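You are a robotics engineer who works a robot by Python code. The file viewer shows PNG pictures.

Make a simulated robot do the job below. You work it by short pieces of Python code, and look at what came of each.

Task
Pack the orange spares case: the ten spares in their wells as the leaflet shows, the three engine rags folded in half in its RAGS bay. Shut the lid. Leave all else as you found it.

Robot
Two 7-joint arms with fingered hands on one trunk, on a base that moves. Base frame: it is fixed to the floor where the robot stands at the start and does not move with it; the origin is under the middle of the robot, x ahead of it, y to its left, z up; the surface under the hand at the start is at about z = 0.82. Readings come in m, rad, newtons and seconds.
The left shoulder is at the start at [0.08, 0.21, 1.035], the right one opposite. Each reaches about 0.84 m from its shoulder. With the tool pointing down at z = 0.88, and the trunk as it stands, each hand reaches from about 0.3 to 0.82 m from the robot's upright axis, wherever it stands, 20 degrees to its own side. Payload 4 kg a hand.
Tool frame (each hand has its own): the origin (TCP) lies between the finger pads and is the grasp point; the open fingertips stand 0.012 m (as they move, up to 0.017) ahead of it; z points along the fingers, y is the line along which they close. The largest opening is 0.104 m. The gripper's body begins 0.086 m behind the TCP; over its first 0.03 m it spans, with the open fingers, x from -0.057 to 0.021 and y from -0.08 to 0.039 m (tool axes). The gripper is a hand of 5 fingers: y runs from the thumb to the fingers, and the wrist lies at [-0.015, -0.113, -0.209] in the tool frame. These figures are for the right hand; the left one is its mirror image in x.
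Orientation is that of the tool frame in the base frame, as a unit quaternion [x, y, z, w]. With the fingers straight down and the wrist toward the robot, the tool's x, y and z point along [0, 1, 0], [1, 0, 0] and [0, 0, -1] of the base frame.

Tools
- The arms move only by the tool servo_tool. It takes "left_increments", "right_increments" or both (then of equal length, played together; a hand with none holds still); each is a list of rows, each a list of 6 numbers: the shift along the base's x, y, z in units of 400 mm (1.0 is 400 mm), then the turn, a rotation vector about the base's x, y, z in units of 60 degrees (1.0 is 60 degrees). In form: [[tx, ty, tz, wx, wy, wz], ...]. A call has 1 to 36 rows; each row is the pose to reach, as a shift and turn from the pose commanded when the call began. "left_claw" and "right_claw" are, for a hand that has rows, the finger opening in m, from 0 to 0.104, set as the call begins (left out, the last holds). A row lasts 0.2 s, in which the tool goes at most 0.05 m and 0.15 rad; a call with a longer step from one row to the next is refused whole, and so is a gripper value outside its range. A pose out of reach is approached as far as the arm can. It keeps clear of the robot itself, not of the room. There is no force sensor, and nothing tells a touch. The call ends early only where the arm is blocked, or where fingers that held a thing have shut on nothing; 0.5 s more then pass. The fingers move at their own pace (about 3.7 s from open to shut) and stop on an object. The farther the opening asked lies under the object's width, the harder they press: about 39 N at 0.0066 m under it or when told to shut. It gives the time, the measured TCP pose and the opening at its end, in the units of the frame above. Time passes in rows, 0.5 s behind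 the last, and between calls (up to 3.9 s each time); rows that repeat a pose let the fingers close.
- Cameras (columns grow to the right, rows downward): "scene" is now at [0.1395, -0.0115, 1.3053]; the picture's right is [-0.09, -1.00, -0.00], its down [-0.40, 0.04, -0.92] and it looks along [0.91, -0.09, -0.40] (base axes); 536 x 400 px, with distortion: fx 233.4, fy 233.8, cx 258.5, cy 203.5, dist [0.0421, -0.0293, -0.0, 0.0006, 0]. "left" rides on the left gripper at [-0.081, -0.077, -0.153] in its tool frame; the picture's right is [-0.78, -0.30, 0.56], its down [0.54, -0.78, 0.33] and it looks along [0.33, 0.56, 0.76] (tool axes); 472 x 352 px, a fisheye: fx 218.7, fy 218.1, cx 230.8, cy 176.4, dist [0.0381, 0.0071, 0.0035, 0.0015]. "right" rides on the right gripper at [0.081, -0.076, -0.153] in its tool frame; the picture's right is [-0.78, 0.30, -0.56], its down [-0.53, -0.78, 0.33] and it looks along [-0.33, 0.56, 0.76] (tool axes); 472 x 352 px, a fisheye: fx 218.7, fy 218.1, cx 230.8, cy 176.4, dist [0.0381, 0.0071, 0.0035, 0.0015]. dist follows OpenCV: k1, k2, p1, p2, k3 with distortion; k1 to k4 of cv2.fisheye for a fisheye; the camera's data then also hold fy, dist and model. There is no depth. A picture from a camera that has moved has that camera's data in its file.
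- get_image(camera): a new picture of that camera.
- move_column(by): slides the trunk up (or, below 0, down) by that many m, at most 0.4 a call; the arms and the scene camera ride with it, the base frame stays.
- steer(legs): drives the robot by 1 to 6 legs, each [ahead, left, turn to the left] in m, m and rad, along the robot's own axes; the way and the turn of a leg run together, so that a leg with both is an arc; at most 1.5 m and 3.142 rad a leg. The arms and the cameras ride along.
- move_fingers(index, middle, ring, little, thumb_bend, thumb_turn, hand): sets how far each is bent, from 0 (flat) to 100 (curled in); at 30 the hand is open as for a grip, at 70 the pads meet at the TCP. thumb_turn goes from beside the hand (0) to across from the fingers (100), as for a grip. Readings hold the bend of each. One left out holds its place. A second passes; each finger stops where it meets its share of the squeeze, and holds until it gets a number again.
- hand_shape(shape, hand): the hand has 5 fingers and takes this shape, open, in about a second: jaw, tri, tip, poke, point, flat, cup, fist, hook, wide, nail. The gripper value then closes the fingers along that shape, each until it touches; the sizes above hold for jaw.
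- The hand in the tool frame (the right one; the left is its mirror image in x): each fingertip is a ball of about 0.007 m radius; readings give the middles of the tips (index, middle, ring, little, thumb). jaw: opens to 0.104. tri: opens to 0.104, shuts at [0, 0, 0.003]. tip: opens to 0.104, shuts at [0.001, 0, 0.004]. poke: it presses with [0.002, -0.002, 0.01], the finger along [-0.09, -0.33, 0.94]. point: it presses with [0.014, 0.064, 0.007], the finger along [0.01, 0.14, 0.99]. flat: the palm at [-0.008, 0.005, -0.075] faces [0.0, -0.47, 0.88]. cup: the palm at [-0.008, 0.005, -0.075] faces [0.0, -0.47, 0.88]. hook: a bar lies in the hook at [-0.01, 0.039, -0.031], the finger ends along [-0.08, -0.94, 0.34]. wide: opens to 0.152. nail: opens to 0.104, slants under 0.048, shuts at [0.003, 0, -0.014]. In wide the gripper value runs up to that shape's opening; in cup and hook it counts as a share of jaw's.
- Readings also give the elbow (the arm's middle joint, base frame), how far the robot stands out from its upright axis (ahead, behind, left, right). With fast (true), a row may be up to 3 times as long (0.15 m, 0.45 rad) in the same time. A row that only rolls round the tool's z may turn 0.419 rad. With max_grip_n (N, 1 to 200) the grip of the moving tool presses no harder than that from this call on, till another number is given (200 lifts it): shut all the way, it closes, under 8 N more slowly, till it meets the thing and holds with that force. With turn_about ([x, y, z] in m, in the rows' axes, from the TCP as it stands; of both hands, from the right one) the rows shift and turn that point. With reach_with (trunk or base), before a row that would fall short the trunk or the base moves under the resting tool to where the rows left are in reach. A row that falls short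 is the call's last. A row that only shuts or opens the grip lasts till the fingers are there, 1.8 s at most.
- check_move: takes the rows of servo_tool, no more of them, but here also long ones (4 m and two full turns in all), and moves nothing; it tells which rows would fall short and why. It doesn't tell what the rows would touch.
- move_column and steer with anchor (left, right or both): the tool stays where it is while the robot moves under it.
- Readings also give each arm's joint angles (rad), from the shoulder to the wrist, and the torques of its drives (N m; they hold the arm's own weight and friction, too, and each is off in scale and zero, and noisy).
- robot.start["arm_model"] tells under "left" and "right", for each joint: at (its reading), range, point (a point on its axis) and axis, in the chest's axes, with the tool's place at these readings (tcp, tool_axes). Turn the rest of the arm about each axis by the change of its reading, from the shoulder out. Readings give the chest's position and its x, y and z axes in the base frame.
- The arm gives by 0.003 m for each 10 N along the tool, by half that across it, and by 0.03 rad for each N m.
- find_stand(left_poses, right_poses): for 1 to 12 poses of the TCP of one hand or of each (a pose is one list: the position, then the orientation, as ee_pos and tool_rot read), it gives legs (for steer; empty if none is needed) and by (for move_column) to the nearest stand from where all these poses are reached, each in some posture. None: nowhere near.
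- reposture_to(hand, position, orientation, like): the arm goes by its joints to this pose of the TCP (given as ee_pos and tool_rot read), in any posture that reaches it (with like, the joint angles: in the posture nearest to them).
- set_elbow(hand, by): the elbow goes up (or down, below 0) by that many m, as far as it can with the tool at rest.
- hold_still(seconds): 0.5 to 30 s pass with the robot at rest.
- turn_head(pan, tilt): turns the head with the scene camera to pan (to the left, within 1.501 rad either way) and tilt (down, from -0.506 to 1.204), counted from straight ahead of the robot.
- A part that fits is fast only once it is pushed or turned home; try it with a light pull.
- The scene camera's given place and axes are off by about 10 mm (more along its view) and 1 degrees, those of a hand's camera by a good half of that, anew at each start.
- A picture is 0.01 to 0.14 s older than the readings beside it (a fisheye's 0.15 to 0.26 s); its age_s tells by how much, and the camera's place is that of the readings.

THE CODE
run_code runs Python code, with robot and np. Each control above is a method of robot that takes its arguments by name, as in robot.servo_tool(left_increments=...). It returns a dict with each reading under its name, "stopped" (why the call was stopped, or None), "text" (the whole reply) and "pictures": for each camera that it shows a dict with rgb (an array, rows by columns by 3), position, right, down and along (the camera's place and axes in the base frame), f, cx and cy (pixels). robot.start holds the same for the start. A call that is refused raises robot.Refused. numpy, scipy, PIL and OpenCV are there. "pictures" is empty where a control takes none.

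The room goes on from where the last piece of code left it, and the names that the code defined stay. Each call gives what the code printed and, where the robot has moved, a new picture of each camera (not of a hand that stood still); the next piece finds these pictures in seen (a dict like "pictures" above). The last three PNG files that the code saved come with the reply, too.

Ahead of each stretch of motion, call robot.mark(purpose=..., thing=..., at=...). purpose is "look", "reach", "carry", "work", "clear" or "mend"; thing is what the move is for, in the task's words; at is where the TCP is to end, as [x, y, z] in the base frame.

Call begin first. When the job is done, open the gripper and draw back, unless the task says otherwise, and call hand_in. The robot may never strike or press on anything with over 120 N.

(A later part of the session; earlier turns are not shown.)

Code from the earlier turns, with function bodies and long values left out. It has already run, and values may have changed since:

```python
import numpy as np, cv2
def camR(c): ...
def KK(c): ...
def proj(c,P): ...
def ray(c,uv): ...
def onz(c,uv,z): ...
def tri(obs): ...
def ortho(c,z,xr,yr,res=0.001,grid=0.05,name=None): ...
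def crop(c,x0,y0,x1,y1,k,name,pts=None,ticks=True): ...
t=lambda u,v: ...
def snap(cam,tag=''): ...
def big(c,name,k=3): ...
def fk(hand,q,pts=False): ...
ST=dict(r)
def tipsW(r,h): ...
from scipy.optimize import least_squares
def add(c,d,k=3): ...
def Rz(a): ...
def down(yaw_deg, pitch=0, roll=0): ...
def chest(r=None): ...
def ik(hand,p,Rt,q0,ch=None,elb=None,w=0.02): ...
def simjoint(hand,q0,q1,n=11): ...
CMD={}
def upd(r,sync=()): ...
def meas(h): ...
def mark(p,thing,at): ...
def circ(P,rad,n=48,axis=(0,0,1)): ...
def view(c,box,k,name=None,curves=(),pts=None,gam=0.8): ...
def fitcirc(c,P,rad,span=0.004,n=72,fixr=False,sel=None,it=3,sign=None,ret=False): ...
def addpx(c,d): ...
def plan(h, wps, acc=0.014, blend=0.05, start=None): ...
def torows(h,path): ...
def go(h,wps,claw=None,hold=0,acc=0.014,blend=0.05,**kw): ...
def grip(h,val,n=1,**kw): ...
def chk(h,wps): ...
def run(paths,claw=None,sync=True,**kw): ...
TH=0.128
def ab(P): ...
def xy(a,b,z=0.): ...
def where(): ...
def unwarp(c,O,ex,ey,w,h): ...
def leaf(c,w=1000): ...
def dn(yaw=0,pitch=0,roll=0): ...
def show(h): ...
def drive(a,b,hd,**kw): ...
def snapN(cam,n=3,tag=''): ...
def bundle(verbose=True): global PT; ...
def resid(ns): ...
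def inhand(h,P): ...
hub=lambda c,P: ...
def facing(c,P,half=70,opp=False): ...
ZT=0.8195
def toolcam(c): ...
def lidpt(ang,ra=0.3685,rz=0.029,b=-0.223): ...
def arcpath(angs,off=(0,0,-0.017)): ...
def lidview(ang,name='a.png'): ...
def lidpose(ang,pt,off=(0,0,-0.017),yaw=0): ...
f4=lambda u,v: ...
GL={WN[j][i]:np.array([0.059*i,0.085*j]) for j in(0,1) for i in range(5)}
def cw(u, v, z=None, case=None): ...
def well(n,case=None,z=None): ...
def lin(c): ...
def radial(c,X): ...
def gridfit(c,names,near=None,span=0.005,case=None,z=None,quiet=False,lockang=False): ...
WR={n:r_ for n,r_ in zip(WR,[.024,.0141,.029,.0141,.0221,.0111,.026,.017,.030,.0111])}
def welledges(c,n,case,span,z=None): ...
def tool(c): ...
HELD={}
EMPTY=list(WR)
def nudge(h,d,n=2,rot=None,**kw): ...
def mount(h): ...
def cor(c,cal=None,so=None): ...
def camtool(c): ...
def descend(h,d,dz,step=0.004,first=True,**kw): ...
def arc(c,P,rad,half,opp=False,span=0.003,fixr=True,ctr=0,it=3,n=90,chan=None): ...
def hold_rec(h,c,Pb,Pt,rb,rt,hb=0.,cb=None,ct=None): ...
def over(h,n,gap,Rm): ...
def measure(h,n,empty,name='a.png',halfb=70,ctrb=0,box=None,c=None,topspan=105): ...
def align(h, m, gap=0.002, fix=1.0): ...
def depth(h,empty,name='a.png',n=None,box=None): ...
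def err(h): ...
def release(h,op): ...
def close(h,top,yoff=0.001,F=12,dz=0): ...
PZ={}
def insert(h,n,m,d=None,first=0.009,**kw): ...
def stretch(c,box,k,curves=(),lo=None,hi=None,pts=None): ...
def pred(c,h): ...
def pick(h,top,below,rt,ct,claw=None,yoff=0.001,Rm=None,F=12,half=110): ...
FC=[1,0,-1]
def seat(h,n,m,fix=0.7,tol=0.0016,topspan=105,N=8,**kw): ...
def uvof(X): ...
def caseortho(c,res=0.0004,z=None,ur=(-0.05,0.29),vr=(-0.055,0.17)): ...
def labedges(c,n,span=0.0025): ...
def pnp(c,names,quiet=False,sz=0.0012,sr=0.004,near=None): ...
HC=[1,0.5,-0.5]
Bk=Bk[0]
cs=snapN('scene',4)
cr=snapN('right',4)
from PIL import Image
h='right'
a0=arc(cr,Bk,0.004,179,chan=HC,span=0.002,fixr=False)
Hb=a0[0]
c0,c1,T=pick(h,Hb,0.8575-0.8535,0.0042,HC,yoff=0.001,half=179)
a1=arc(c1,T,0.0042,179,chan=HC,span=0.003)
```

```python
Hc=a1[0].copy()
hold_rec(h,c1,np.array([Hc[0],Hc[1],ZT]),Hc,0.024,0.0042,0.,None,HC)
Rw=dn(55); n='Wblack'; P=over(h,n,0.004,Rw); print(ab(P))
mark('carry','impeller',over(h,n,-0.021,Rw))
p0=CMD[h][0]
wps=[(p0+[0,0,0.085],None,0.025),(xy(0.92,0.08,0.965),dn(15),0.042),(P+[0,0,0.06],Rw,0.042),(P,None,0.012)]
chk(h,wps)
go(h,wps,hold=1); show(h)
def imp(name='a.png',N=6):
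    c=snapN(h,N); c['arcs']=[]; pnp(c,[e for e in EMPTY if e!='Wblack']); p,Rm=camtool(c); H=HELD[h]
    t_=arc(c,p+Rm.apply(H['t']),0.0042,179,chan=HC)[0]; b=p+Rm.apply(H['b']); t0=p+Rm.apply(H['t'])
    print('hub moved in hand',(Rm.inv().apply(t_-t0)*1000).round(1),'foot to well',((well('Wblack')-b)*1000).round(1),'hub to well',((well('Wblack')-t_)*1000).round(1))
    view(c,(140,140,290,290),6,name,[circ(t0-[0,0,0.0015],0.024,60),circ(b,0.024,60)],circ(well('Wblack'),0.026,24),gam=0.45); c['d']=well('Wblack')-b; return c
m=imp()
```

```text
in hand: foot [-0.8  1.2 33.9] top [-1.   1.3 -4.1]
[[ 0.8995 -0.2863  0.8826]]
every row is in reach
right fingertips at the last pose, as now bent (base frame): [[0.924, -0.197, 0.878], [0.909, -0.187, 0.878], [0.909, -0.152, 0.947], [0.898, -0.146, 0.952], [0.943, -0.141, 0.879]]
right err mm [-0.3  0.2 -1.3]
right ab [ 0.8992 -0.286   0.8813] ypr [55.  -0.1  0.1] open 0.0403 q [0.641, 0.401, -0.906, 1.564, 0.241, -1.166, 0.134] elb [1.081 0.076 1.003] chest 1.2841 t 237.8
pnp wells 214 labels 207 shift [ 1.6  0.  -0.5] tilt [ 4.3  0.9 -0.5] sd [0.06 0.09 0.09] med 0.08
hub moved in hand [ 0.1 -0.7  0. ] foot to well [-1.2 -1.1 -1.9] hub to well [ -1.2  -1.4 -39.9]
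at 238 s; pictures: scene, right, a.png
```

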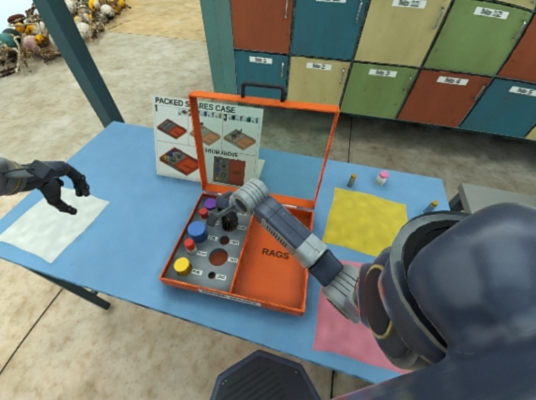

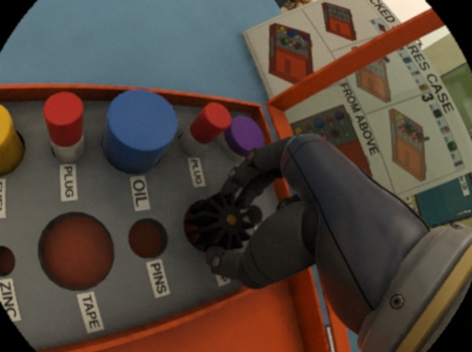

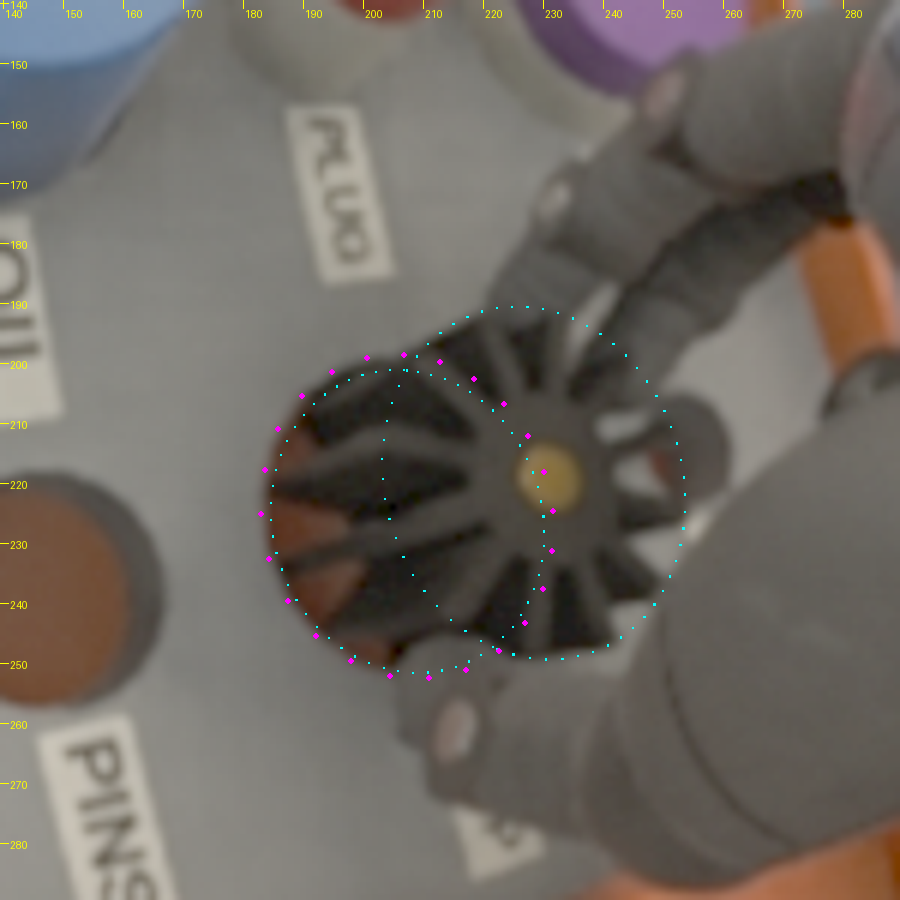

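```python
descend(h,m['d'],-0.009,0.003,sync=False); e=err(h); print(e)
m2=imp('a.png')
```

```text
[-0.011   0.6587  0.7   ]
pnp wells 206 labels 203 shift [ 0.8 -0.2  0.4] tilt [3.  0.  0.4] sd [0.05 0.07 0.08] med 0.07
hub moved in hand [ 0.1 -0.6  0. ] foot to well [ 0.8 -0.3  5.6] hub to well [  0.8  -0.6 -32.4]
at 239 s; pictures: scene, right, a.png
```

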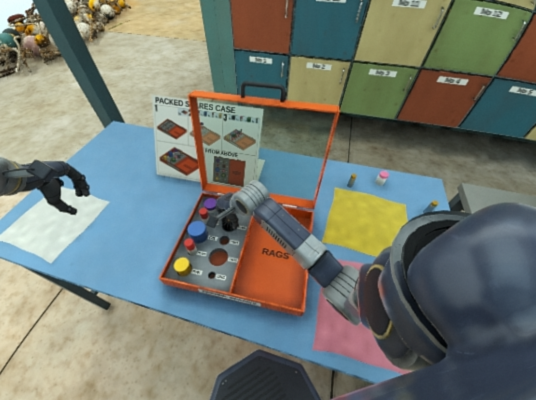

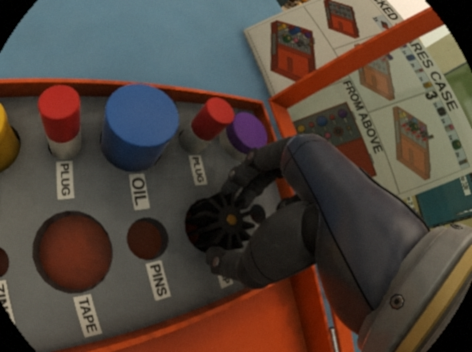

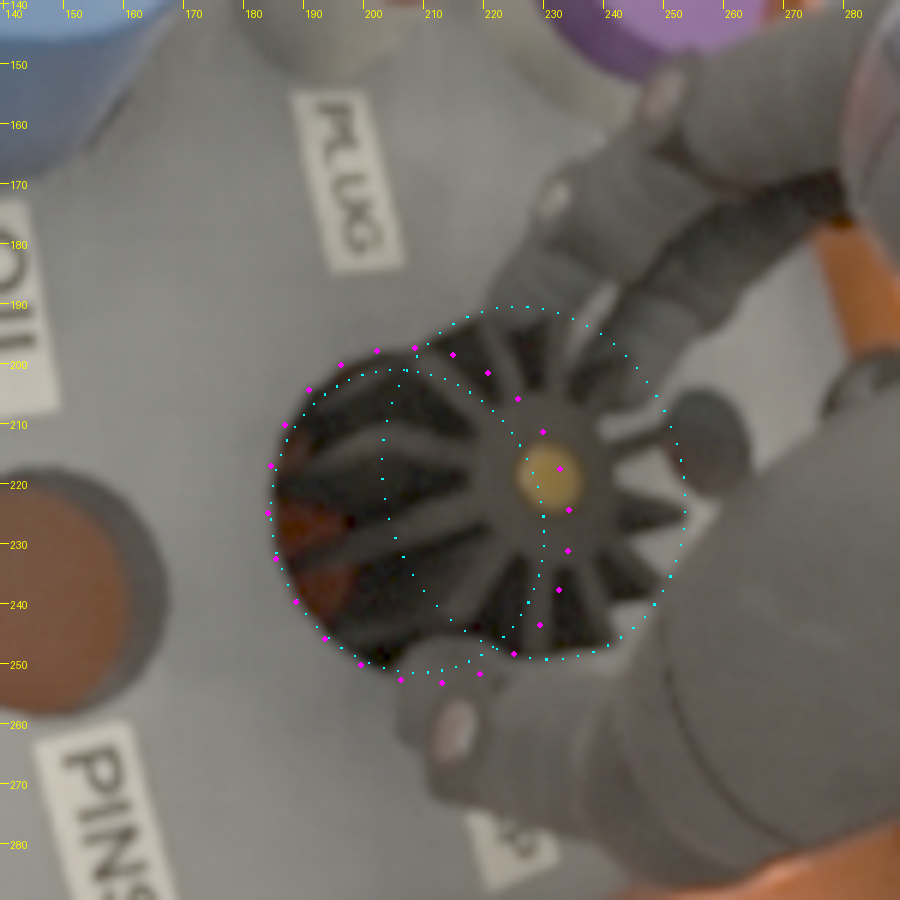

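```python
descend(h,[0.0003,-0.0002],0.8565-CMD[h][0][2],0.004,first=False,sync=False); print(err(h)); m2=imp('a.png')
EMPTY.remove('Wblack')
G0=xy(0.728,0.372,0.864)
mark('clear','impeller',CMD[h][0]+[0,0,0.08])
release(h,0.056); show(h)
p0=CMD[h][0]
go(h,[(p0+[0,0,0.02],None,0.01)],sync=False) if False else None
mark('reach','tape',G0-[0,0,0.007])
wps=[(p0+[0,0,0.09],None,0.025),(xy(0.92,0.08,0.975),dn(15),0.042),(G0+[0,0,0.10],dn(-31),0.042),(G0+[0,0,0.045],None,0.02)]
pl=plan(h,wps); print(len(pl))
run({h:pl[:5]},sync=False) if False else None
go(h,wps,hold=1); show(h)
cr=snapN(h,4); cs=snapN('scene',4)
view(cs,(150,170,330,320),6,'s.png'); view(cr,(130,140,290,300),6,'b.png',[circ(G0,0.0285,60),circ(G0,0.0157,40),circ(G0*[1,1,0]+[0,0,ZT],0.0285,60)])
```

```text
right off by [-0.0002  0.0003  0.0037] 0.008473405861273132
[-0.211   0.2587  3.7   ]
pnp wells 187 labels 191 shift [ 1.1  0.1 -1.5] tilt [7.8 0.8 0.9] sd [0.04 0.06 0.08] med 0.08
hub moved in hand [ 0.1 -0.5  0. ] foot to well [ 0.6  0.1 20.2] hub to well [  0.4  -0.2 -17.8]
right ab [ 0.8984 -0.2874  0.8608] ypr [55.  -0.1  0.1] open 0.0573 q [0.639, 0.379, -0.906, 1.511, 0.227, -1.1, 0.12] elb [1.088 0.076 1.001] chest 1.2841 t 241.4
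26
right err mm [-0.5  0.8  0.5]
right ab [0.7276 0.3729 0.9095] ypr [-31.    0.3   0.1] open 0.0563 q [1.508, 0.588, -0.161, 1.246, 0.11, -1.176, -0.024] elb [1.077 0.177 1.024] chest 1.2841 t 247.9
at 248 s; pictures: scene, right, a.png, s.png, b.png
```

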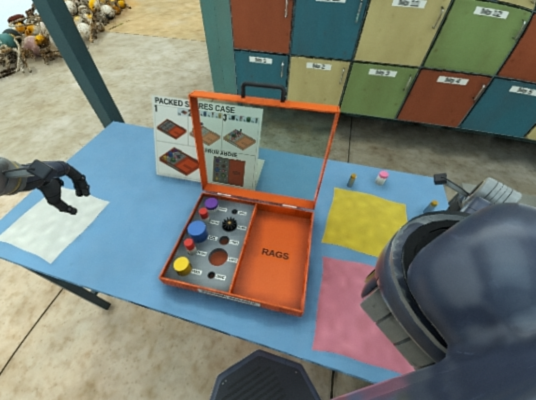

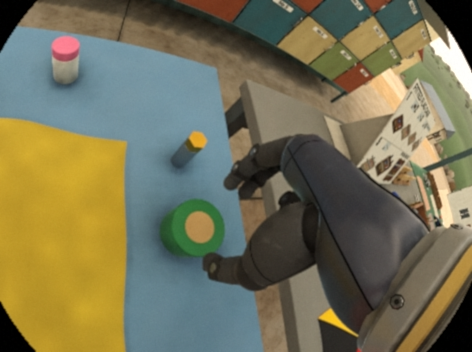

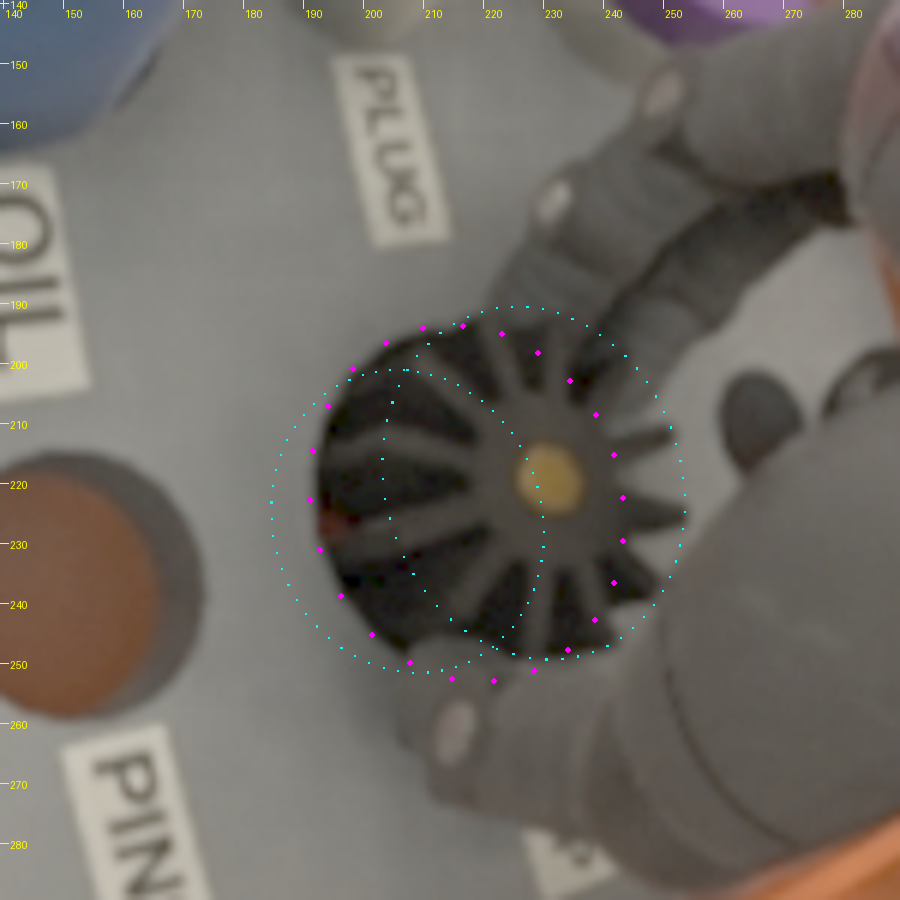

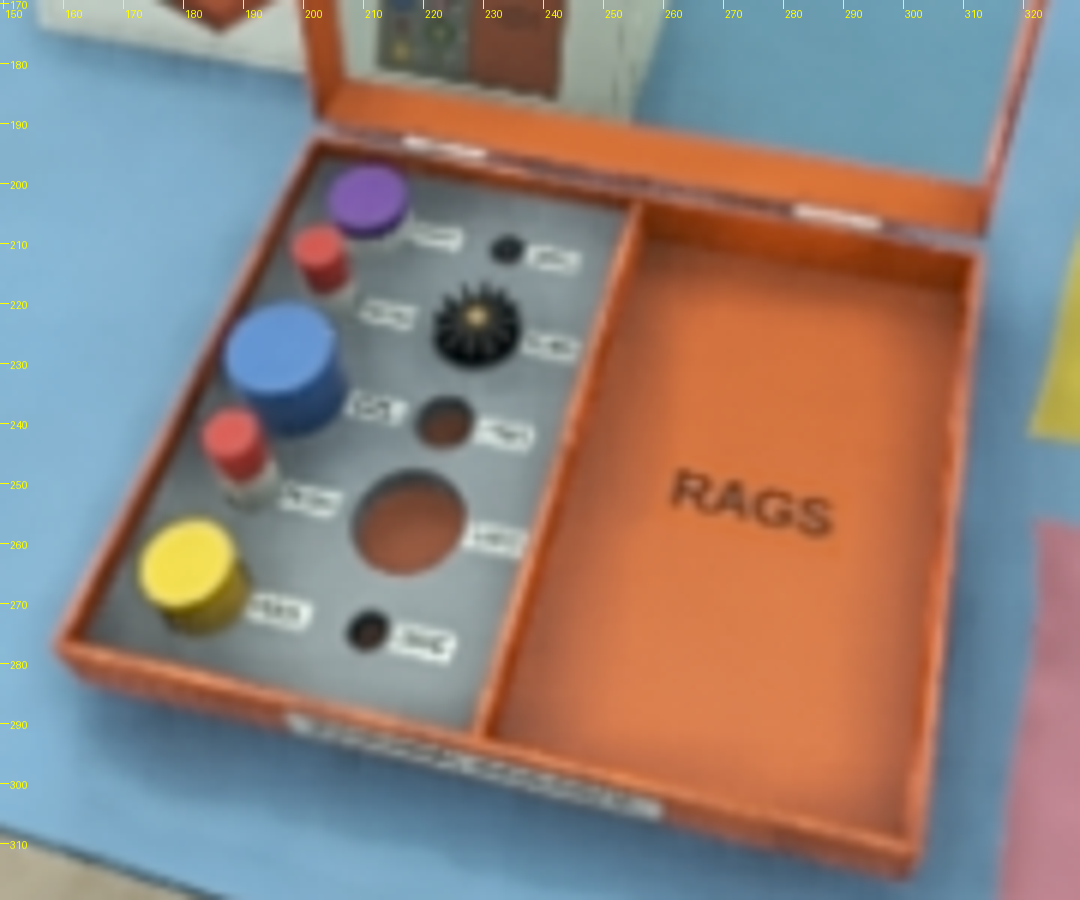

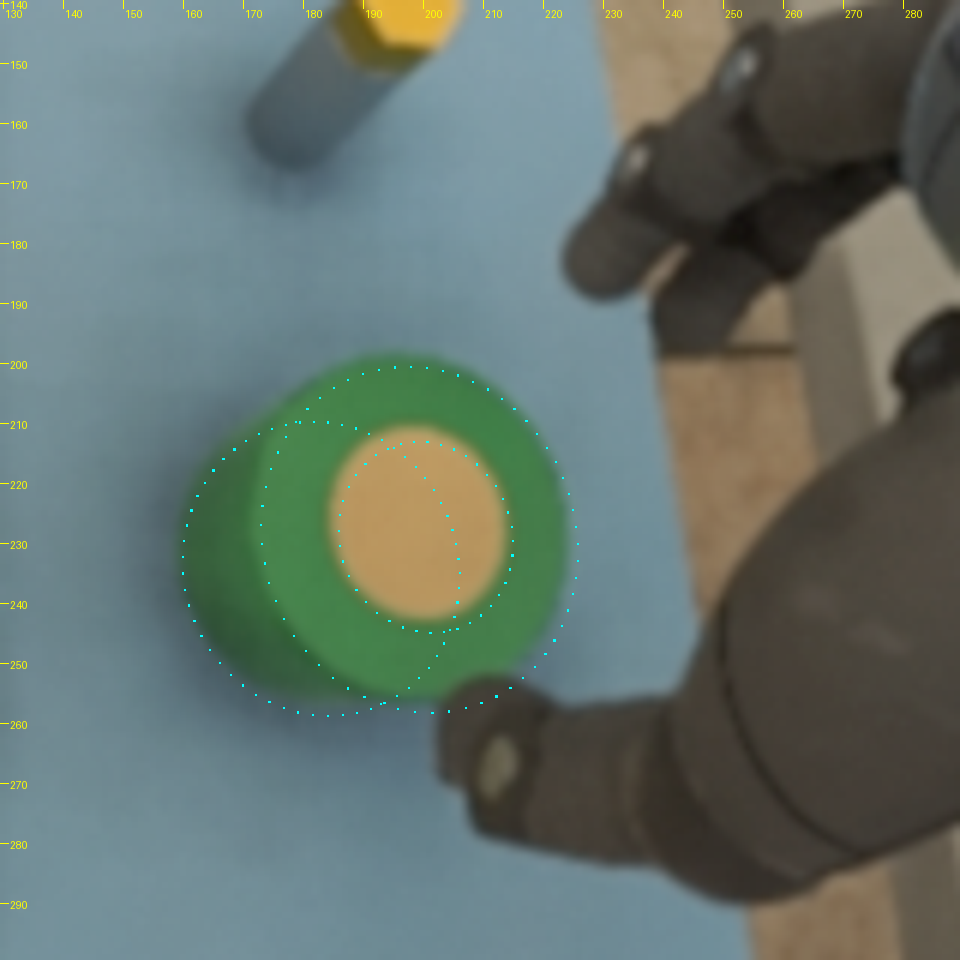

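```python
TC=[1,-0.3,0.]
a0=arc(cr,G0,0.0157,179,chan=[1,0,0],span=0.004,fixr=False); print(a0,ab(a0[0]))
G=a0[0]
mark('reach','tape',G-[0,0,0.006])
c0,c1,T=pick(h,G,0.006,0.0155,[1,0,0],claw=0.072,yoff=0.001,half=179)
a1=arc(c1,T,0.0155,179,chan=[1,0,0]); print(a1,(inhand(h,a1[0])*1000).round(1))
f1=arc(c1,np.r_[a1[0][:2],ZT],0.029,65,fixr=False,chan=[0,0,-1]); f2=arc(c1,np.r_[a1[0][:2],ZT],0.029,65,chan=[0,0,-1]); print(f1,f2)
view(c1,(140,130,300,290),6,'a.png',c1['arcs'],gam=0.6)
```

```text
(array([0.6723, 0.4605, 0.864 ]), 15.27, 0.04) [[0.7256 0.3709 0.864 ]]
right err mm [ 0.1 -0.3  0.2]
top in hand before closing [ 1.6  0.4 -5.8] (15.5, 0.57)
right err mm [ 0.6  0.  -0.1]
right ab [0.7268 0.3683 0.8581] ypr [-31.    0.3   0.1] open 0.0499 q [1.492, 0.538, -0.155, 1.143, 0.099, -1.025, -0.026] elb [1.086 0.166 1.016] chest 1.2841 t 251.3
[[0.0096, 0.0318, 0.0042], [-0.0082, 0.0307, 0.0044]] [0.0003, -0.0338, 0.0024]
(array([0.6727, 0.4596, 0.864 ]), 15.5, 0.16) [-0.9  1.7 -5.9]
(array([0.6723, 0.4614, 0.8195]), 30.02, 0.11) (array([0.6724, 0.4602, 0.8195]), 29.0, 0.16)
at 251 s; pictures: scene, right, a.png
```

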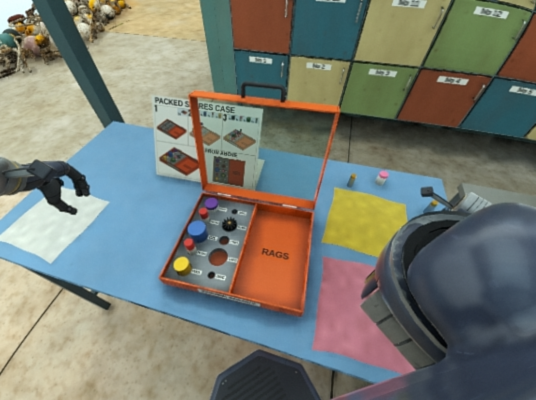

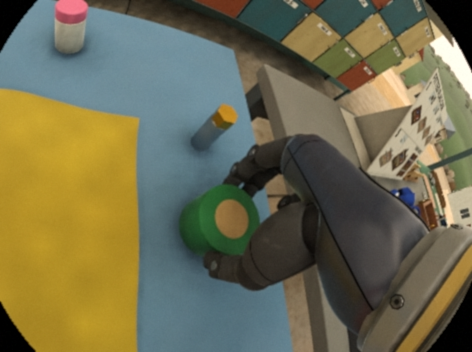

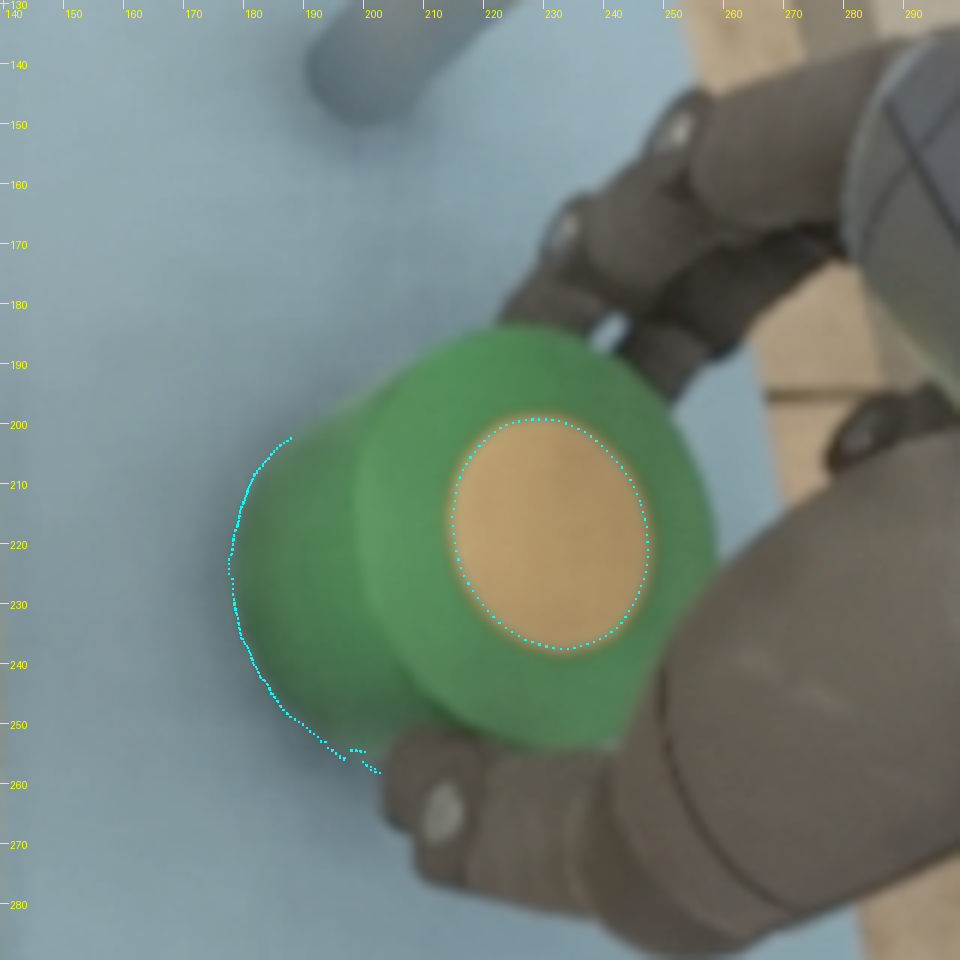

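```python
GC=[-1,1,0]
Tt=a1[0].copy()
hold_rec(h,c1,np.r_[Tt[:2],ZT],Tt,0.0287,0.0155,0.,GC,[1,0,0])
Rw=dn(55); n='Wgreen'; P=over(h,n,0.0045,Rw)+[-0.001,-0.0005,0]; print(ab(P))
mark('carry','tape',over(h,n,-0.021,Rw))
p0=CMD[h][0]
wps=[(p0+[0,0,0.085],None,0.025),(xy(0.92,0.09,0.965),dn(15),0.042),(P+[0,0,0.06],Rw,0.042),(P,None,0.012)]
chk(h,wps)
go(h,wps,hold=1); show(h)
m=measure(h,n,EMPTY,c=snapN(h,6),topspan=179,box=(130,130,290,290))
```

```text
in hand: foot [-0.5  1.2 38.5] top [-0.5  1.4 -6. ]
[[ 1.016  -0.2793  0.8877]]
every row is in reach
right fingertips at the last pose, as now bent (base frame): [[1.036, -0.18, 0.883], [1.021, -0.171, 0.884], [1.025, -0.13, 0.95], [1.015, -0.124, 0.956], [1.059, -0.117, 0.885]]
right err mm [-0.8  0.3 -0.2]
right ab [ 1.0152 -0.2789  0.8875] ypr [54.6 -0.1  0.2] open 0.0499 q [0.822, 0.187, -1.292, 1.833, -0.03, -1.271, 0.354] elb [1.139 0.096 0.988] chest 1.2837 t 258.1
pnp wells 68 labels 132 shift [ 1.8 -1.1 -1.7] tilt [3.7 7.2 8.4] sd [0.08 0.12 0.2 ] med 0.06
foot res 0.09 free r 28.66 [0.1 0.  0. ] in hand [-1.6  2.1 38.5] top 0.17 [-0.5  1.5 -6. ]
TO WELL mm (xy) [ 1.63  0.89 -2.23] lean deg [ 1.8 -0.2]
at 258 s; pictures: scene, right, a.png
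```

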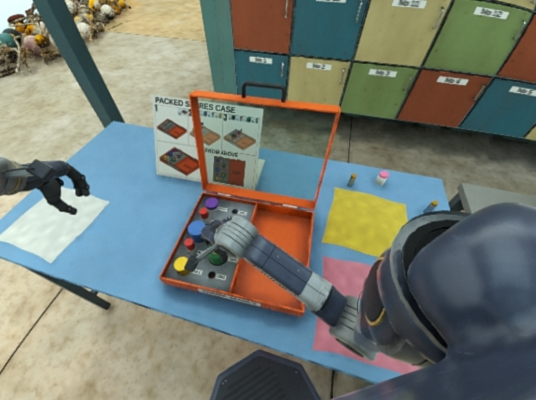

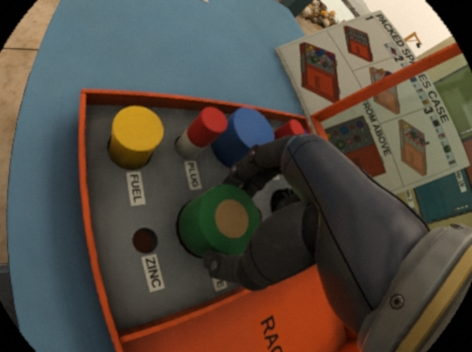

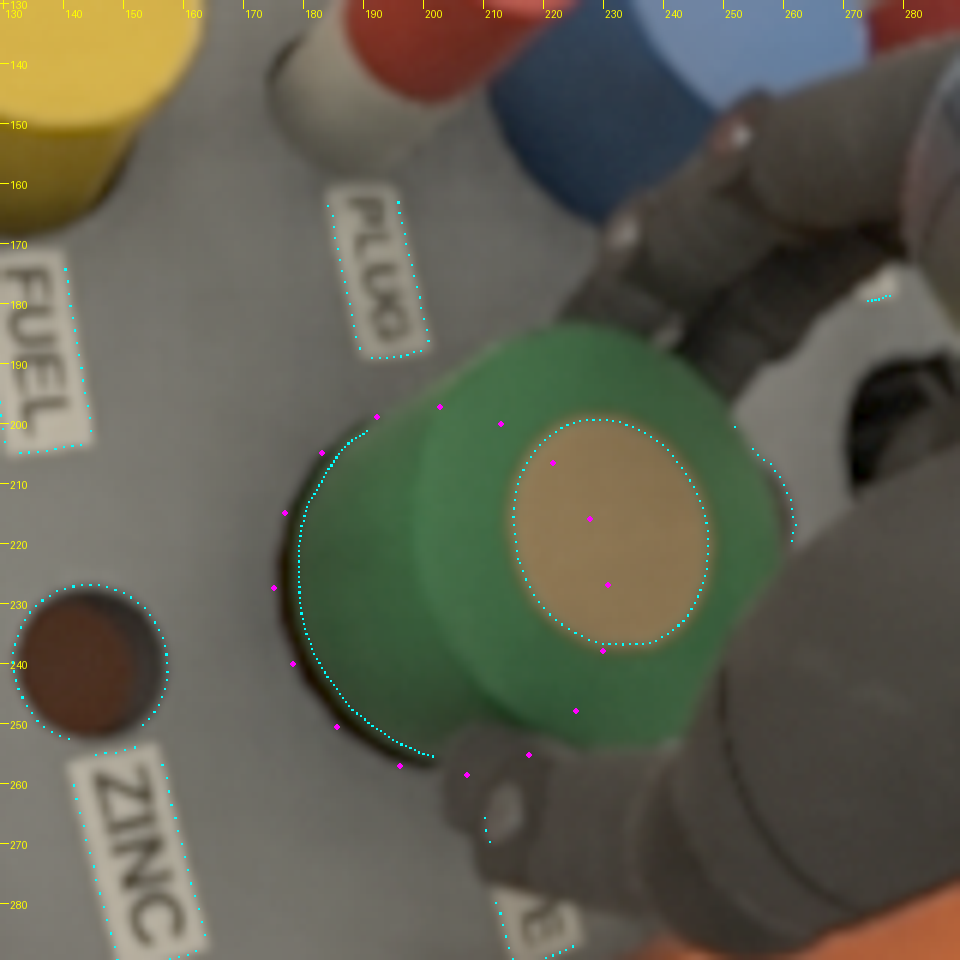

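```python
ok=insert(h,n,m,d=np.array([0.001,0.0008,0]),box=(130,130,290,290)); print(ok); show(h)
```

```text
err [-0.2 -0.4  0. ]
pnp wells 74 labels 147 shift [ 1.6 -0.7 -0. ] tilt [ 3.3 -0.5  8.1] sd [0.06 0.09 0.18] med 0.06
foot z rel foam mm -5.2
top in hand [-0.4  0.6 -6. ] was [-0.5  1.4 -6. ] top to well [ 0.9  0.4 39.3]
err [ 0.7 -0.8  2.6]
pnp wells 80 labels 118 shift [ 1.1  0.1 -1.9] tilt [3.8 0.7 5.2] sd [0.07 0.07 0.21] med 0.06
foot z rel foam mm -22.5
top in hand [-0.4  1.  -6. ] was [-0.5  1.4 -6. ] top to well [ 0.9  0.5 22. ]
True
right ab [ 1.0169 -0.2791  0.8629] ypr [54.8 -0.   0. ] open 0.0496 q [0.876, 0.103, -1.304, 1.775, -0.079, -1.178, 0.293] elb [1.164 0.096 0.985] chest 1.2838 t 260.7
at 261 s; pictures: scene, right, a.png
```

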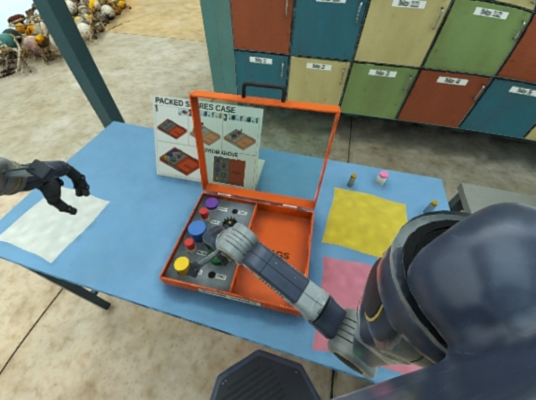

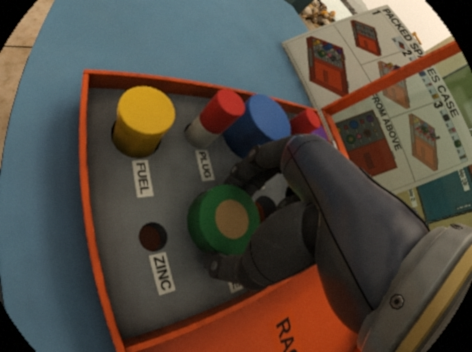

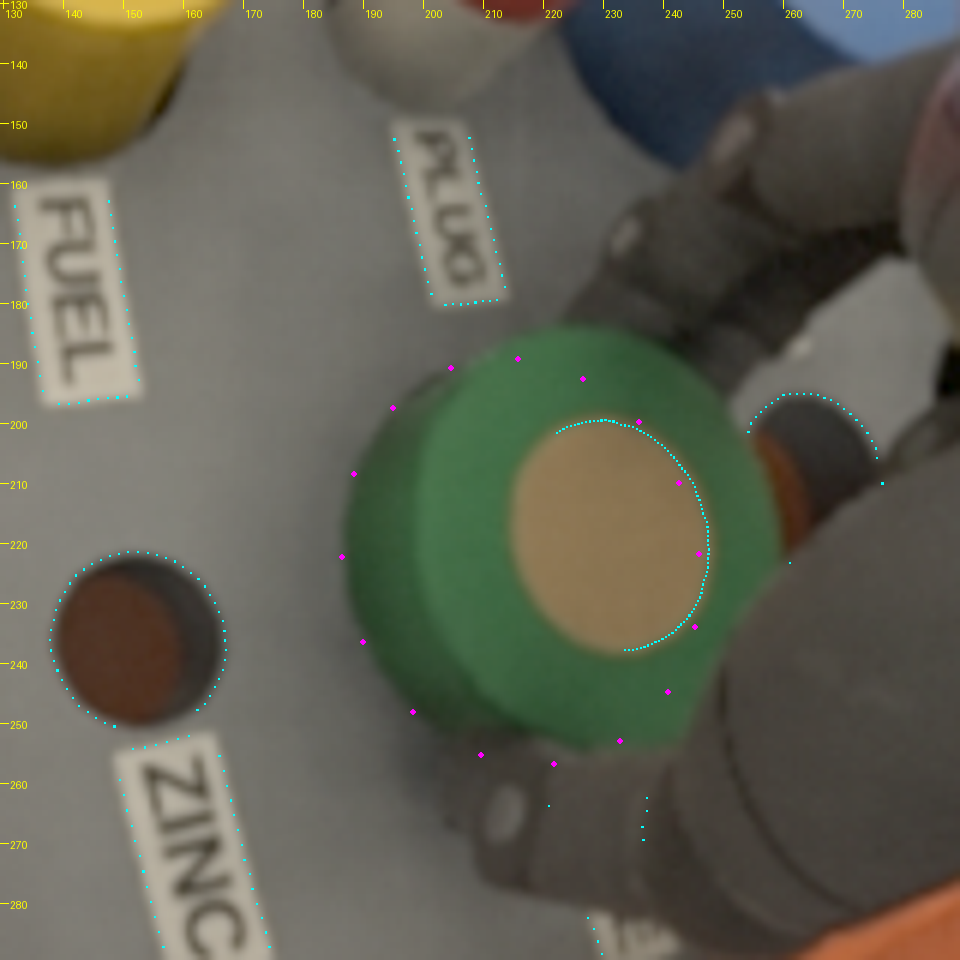

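```python
EMPTY.remove('Wgreen')
Z0=xy(0.635,0.372,0.875)
mark('clear','tape',CMD[h][0]+[0,0,0.08])
release(h,0.064); show(h)
p0=CMD[h][0]
mark('reach','zinc anode',Z0-[0,0,0.002])
wps=[(p0+[0,0,0.09],None,0.025),(xy(0.90,0.11,0.985),dn(15),0.042),(Z0+[0,0,0.09],dn(-27),0.042),(Z0+[0,0,0.04],None,0.02)]
chk(h,wps)
go(h,wps,hold=1); show(h)
cr=snapN(h,6); cs=snapN('scene',4)
view(cs,(150,170,330,320),6,'s.png'); view(cr,(160,180,240,260),11,'b.png',[circ(Z0,0.011,40),circ(Z0*[1,1,0]+[0,0,ZT],0.01,40)])
```

```text
right ab [ 1.0169 -0.2781  0.8624] ypr [54.8 -0.3 -0.1] open 0.0643 q [0.874, 0.105, -1.302, 1.775, -0.079, -1.185, 0.297] elb [1.164 0.096 0.985] chest 1.2837 t 261.9
every row is in reach
right fingertips at the last pose, as now bent (base frame): [[0.543, 0.454, 0.911], [0.549, 0.471, 0.911], [0.597, 0.47, 0.974], [0.602, 0.481, 0.98], [0.621, 0.436, 0.912]]
right err mm [-0.  -0.   0.3]
right ab [0.635  0.372  0.9153] ypr [-26.7  -0.2  -0.5] open 0.0646 q [1.417, 0.883, -0.253, 0.798, 0.178, -1.019, 0.021] elb [1.014 0.208 1.079] chest 1.2839 t 268.3
at 268 s; pictures: scene, right, s.png, b.png
```

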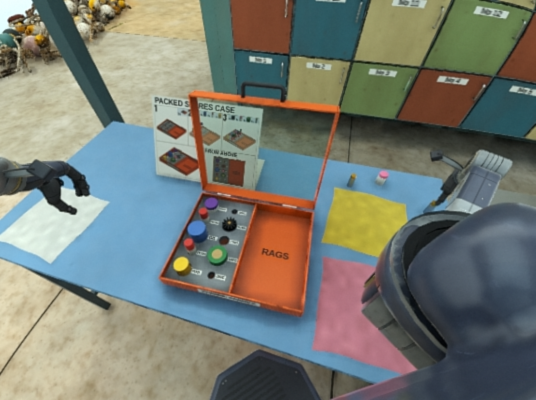

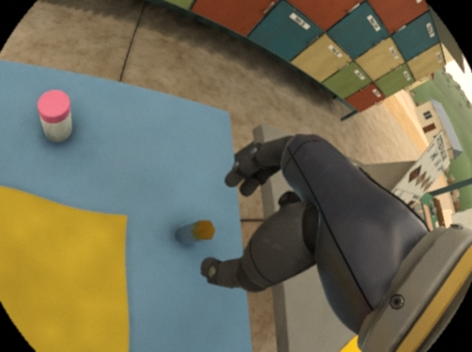

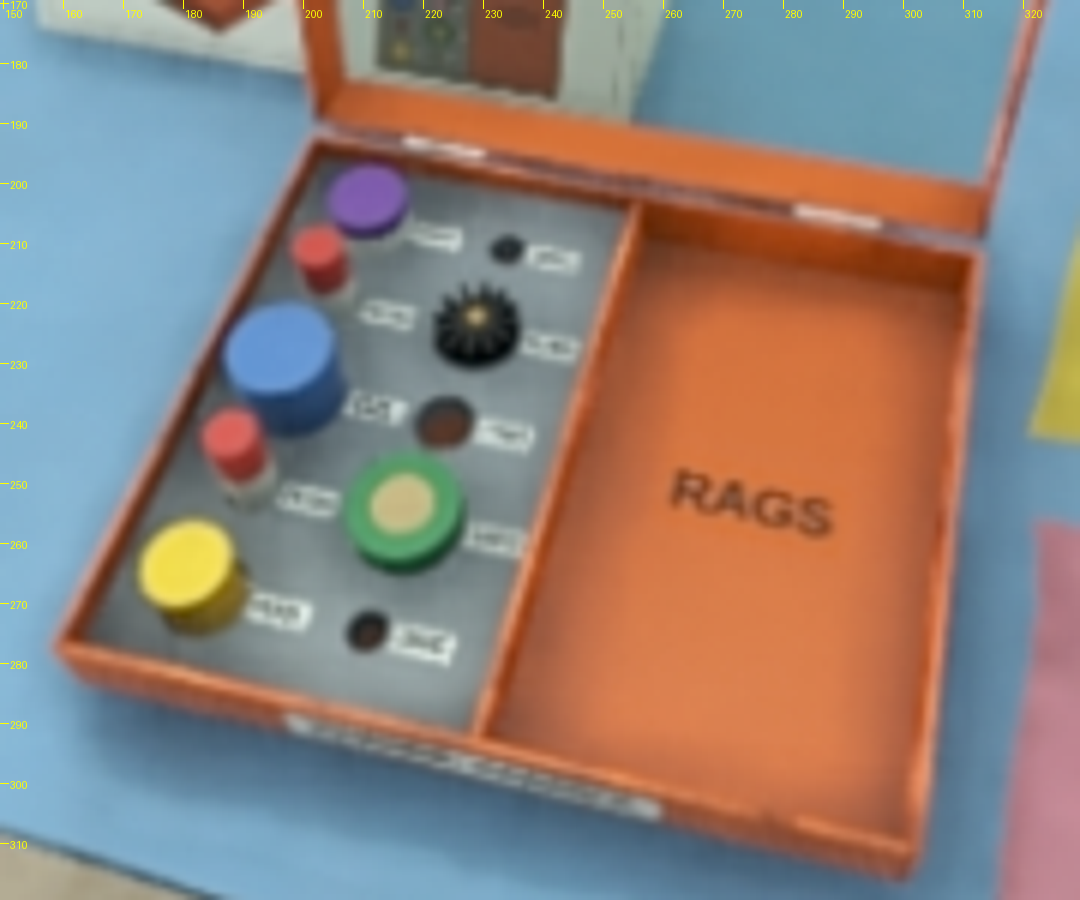

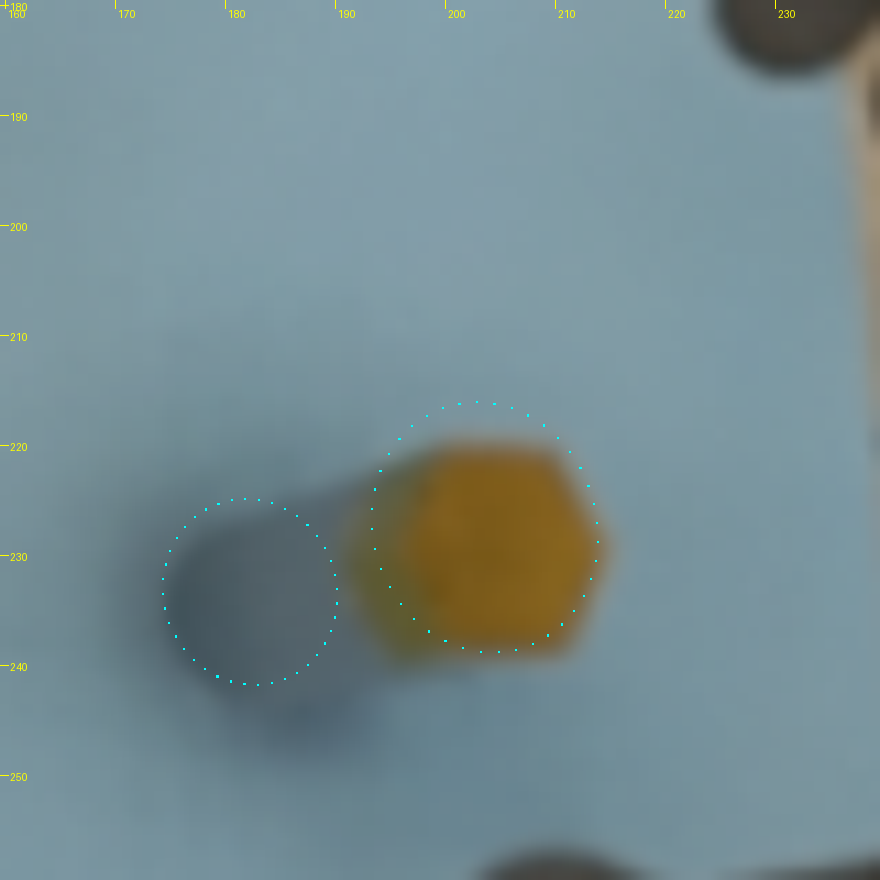

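```python
def hexfit(c,P,af=0.0178,half=125,chan=HC,fix=False):
    P=np.array(P,float); arc(c,P,0.0095,half,True,span=0.004,chan=chan); P1=arc(c,P,0.0095,half,True,span=0.004,chan=chan)[0]; c['arcs'].pop(); c['arcs'].pop()
    arc(c,P1,0.0095,half,True,span=0.003,chan=chan,it=1); E=c['arcs'][-1]; best=None
    def f(x):
        th=x[2]+np.arange(6)*np.pi/3; return (((E[:,:2]-x[:2])@np.array([np.cos(th),np.sin(th)])).max(1)-(af/2 if fix else x[3]))*1000
    for t0 in (0,0.35,0.7):
        o=least_squares(f,[P1[0],P1[1],t0,af/2],x_scale=[.001,.001,.1,.001],loss='soft_l1',f_scale=0.2)
        if best is None or o.cost<best.cost: best=o
    x=best.x; yaw=(np.degrees(x[2]-TH)+30)%60-30
    return np.array([x[0],x[1],P[2]]),round(yaw,1),round(x[3]*2000,2),round(float(np.median(np.abs(best.fun))),2)
cr['arcs']=[]
r_=hexfit(cr,Z0); print(r_,ab(r_[0]))
f1=arc(cr,np.r_[r_[0][:2],ZT],0.0095,70,chan=[-1,-1,-1],fixr=False); print(f1,ab(f1[0]))
view(cr,(160,190,230,260),12,'b.png',cr['arcs'],[r_[0]])
```

```text
(array([0.5837, 0.4522, 0.875 ]), np.float64(-4.7), np.float64(20.64), 0.18) [[0.6366 0.374  0.875 ]]
(array([0.5845, 0.4505, 0.8195]), 10.18, 0.08) [[0.6372 0.3722 0.8195]]
at 268 s; pictures: b.png
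```

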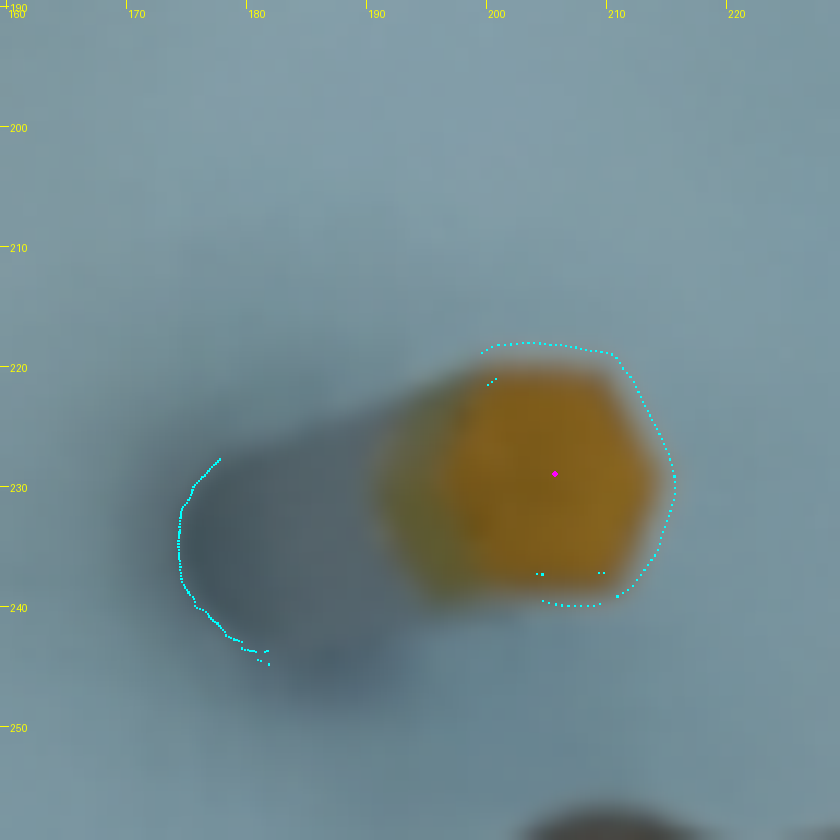

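```python
cr['arcs']=[]
r_=hexfit(cr,Z0,chan=FC); print(r_,ab(r_[0]))
view(cr,(160,190,230,260),12,'b.png',cr['arcs'],[r_[0]])
Rm=dn(r_[1]); T=r_[0]; g=T+[0,0,-0.002]
chk(h,[(g+[0,0,0.02],Rm,0.015),(g,None,0.008)])
mark('reach','zinc anode',g)
go(h,[(g+[0,0,0.015],Rm,0.025),(g,None,0.008)],blend=0.01,hold=1,claw=0.034); show(h)
c0=snapN(h,6); c0['arcs']=[]; r0=hexfit(c0,T,chan=FC); print(r0,(inhand(h,r0[0])*1000).round(1))
f0=arc(c0,np.r_[r0[0][:2],ZT],0.0095,70,chan=[-1,-1,-1],fixr=False); print(f0,(inhand(h,f0[0])*1000).round(1))
view(c0,(170,170,270,270),9,'a.png',c0['arcs'],[r0[0]],gam=0.6)
```

```text
(array([0.5841, 0.4519, 0.875 ]), np.float64(0.1), np.float64(19.78), 0.09) [[0.637  0.3736 0.875 ]]
every row is in reach
right fingertips at the last pose, as now bent (base frame): [[0.547, 0.437, 0.869], [0.545, 0.455, 0.869], [0.588, 0.477, 0.928], [0.589, 0.489, 0.934], [0.624, 0.456, 0.87]]
right err mm [ 0.3 -0.5  0.1]
right ab [0.6372 0.3731 0.8731] ypr [-0.1 -0.1  0.2] open 0.0339 q [1.461, 0.974, -0.192, 0.487, 0.586, -0.937, -0.745] elb [1.005 0.227 1.099] chest 1.2839 t 270.8
(array([0.5813, 0.4512, 0.875 ]), np.float64(-4.5), np.float64(19.81), 0.14) [-0.2  3.1 -1.9]
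(array([0.582 , 0.4515, 0.8195]), 11.35, 0.12) [-0.6  2.4 53.6]
at 271 s; pictures: scene, right, b.png, a.png
```

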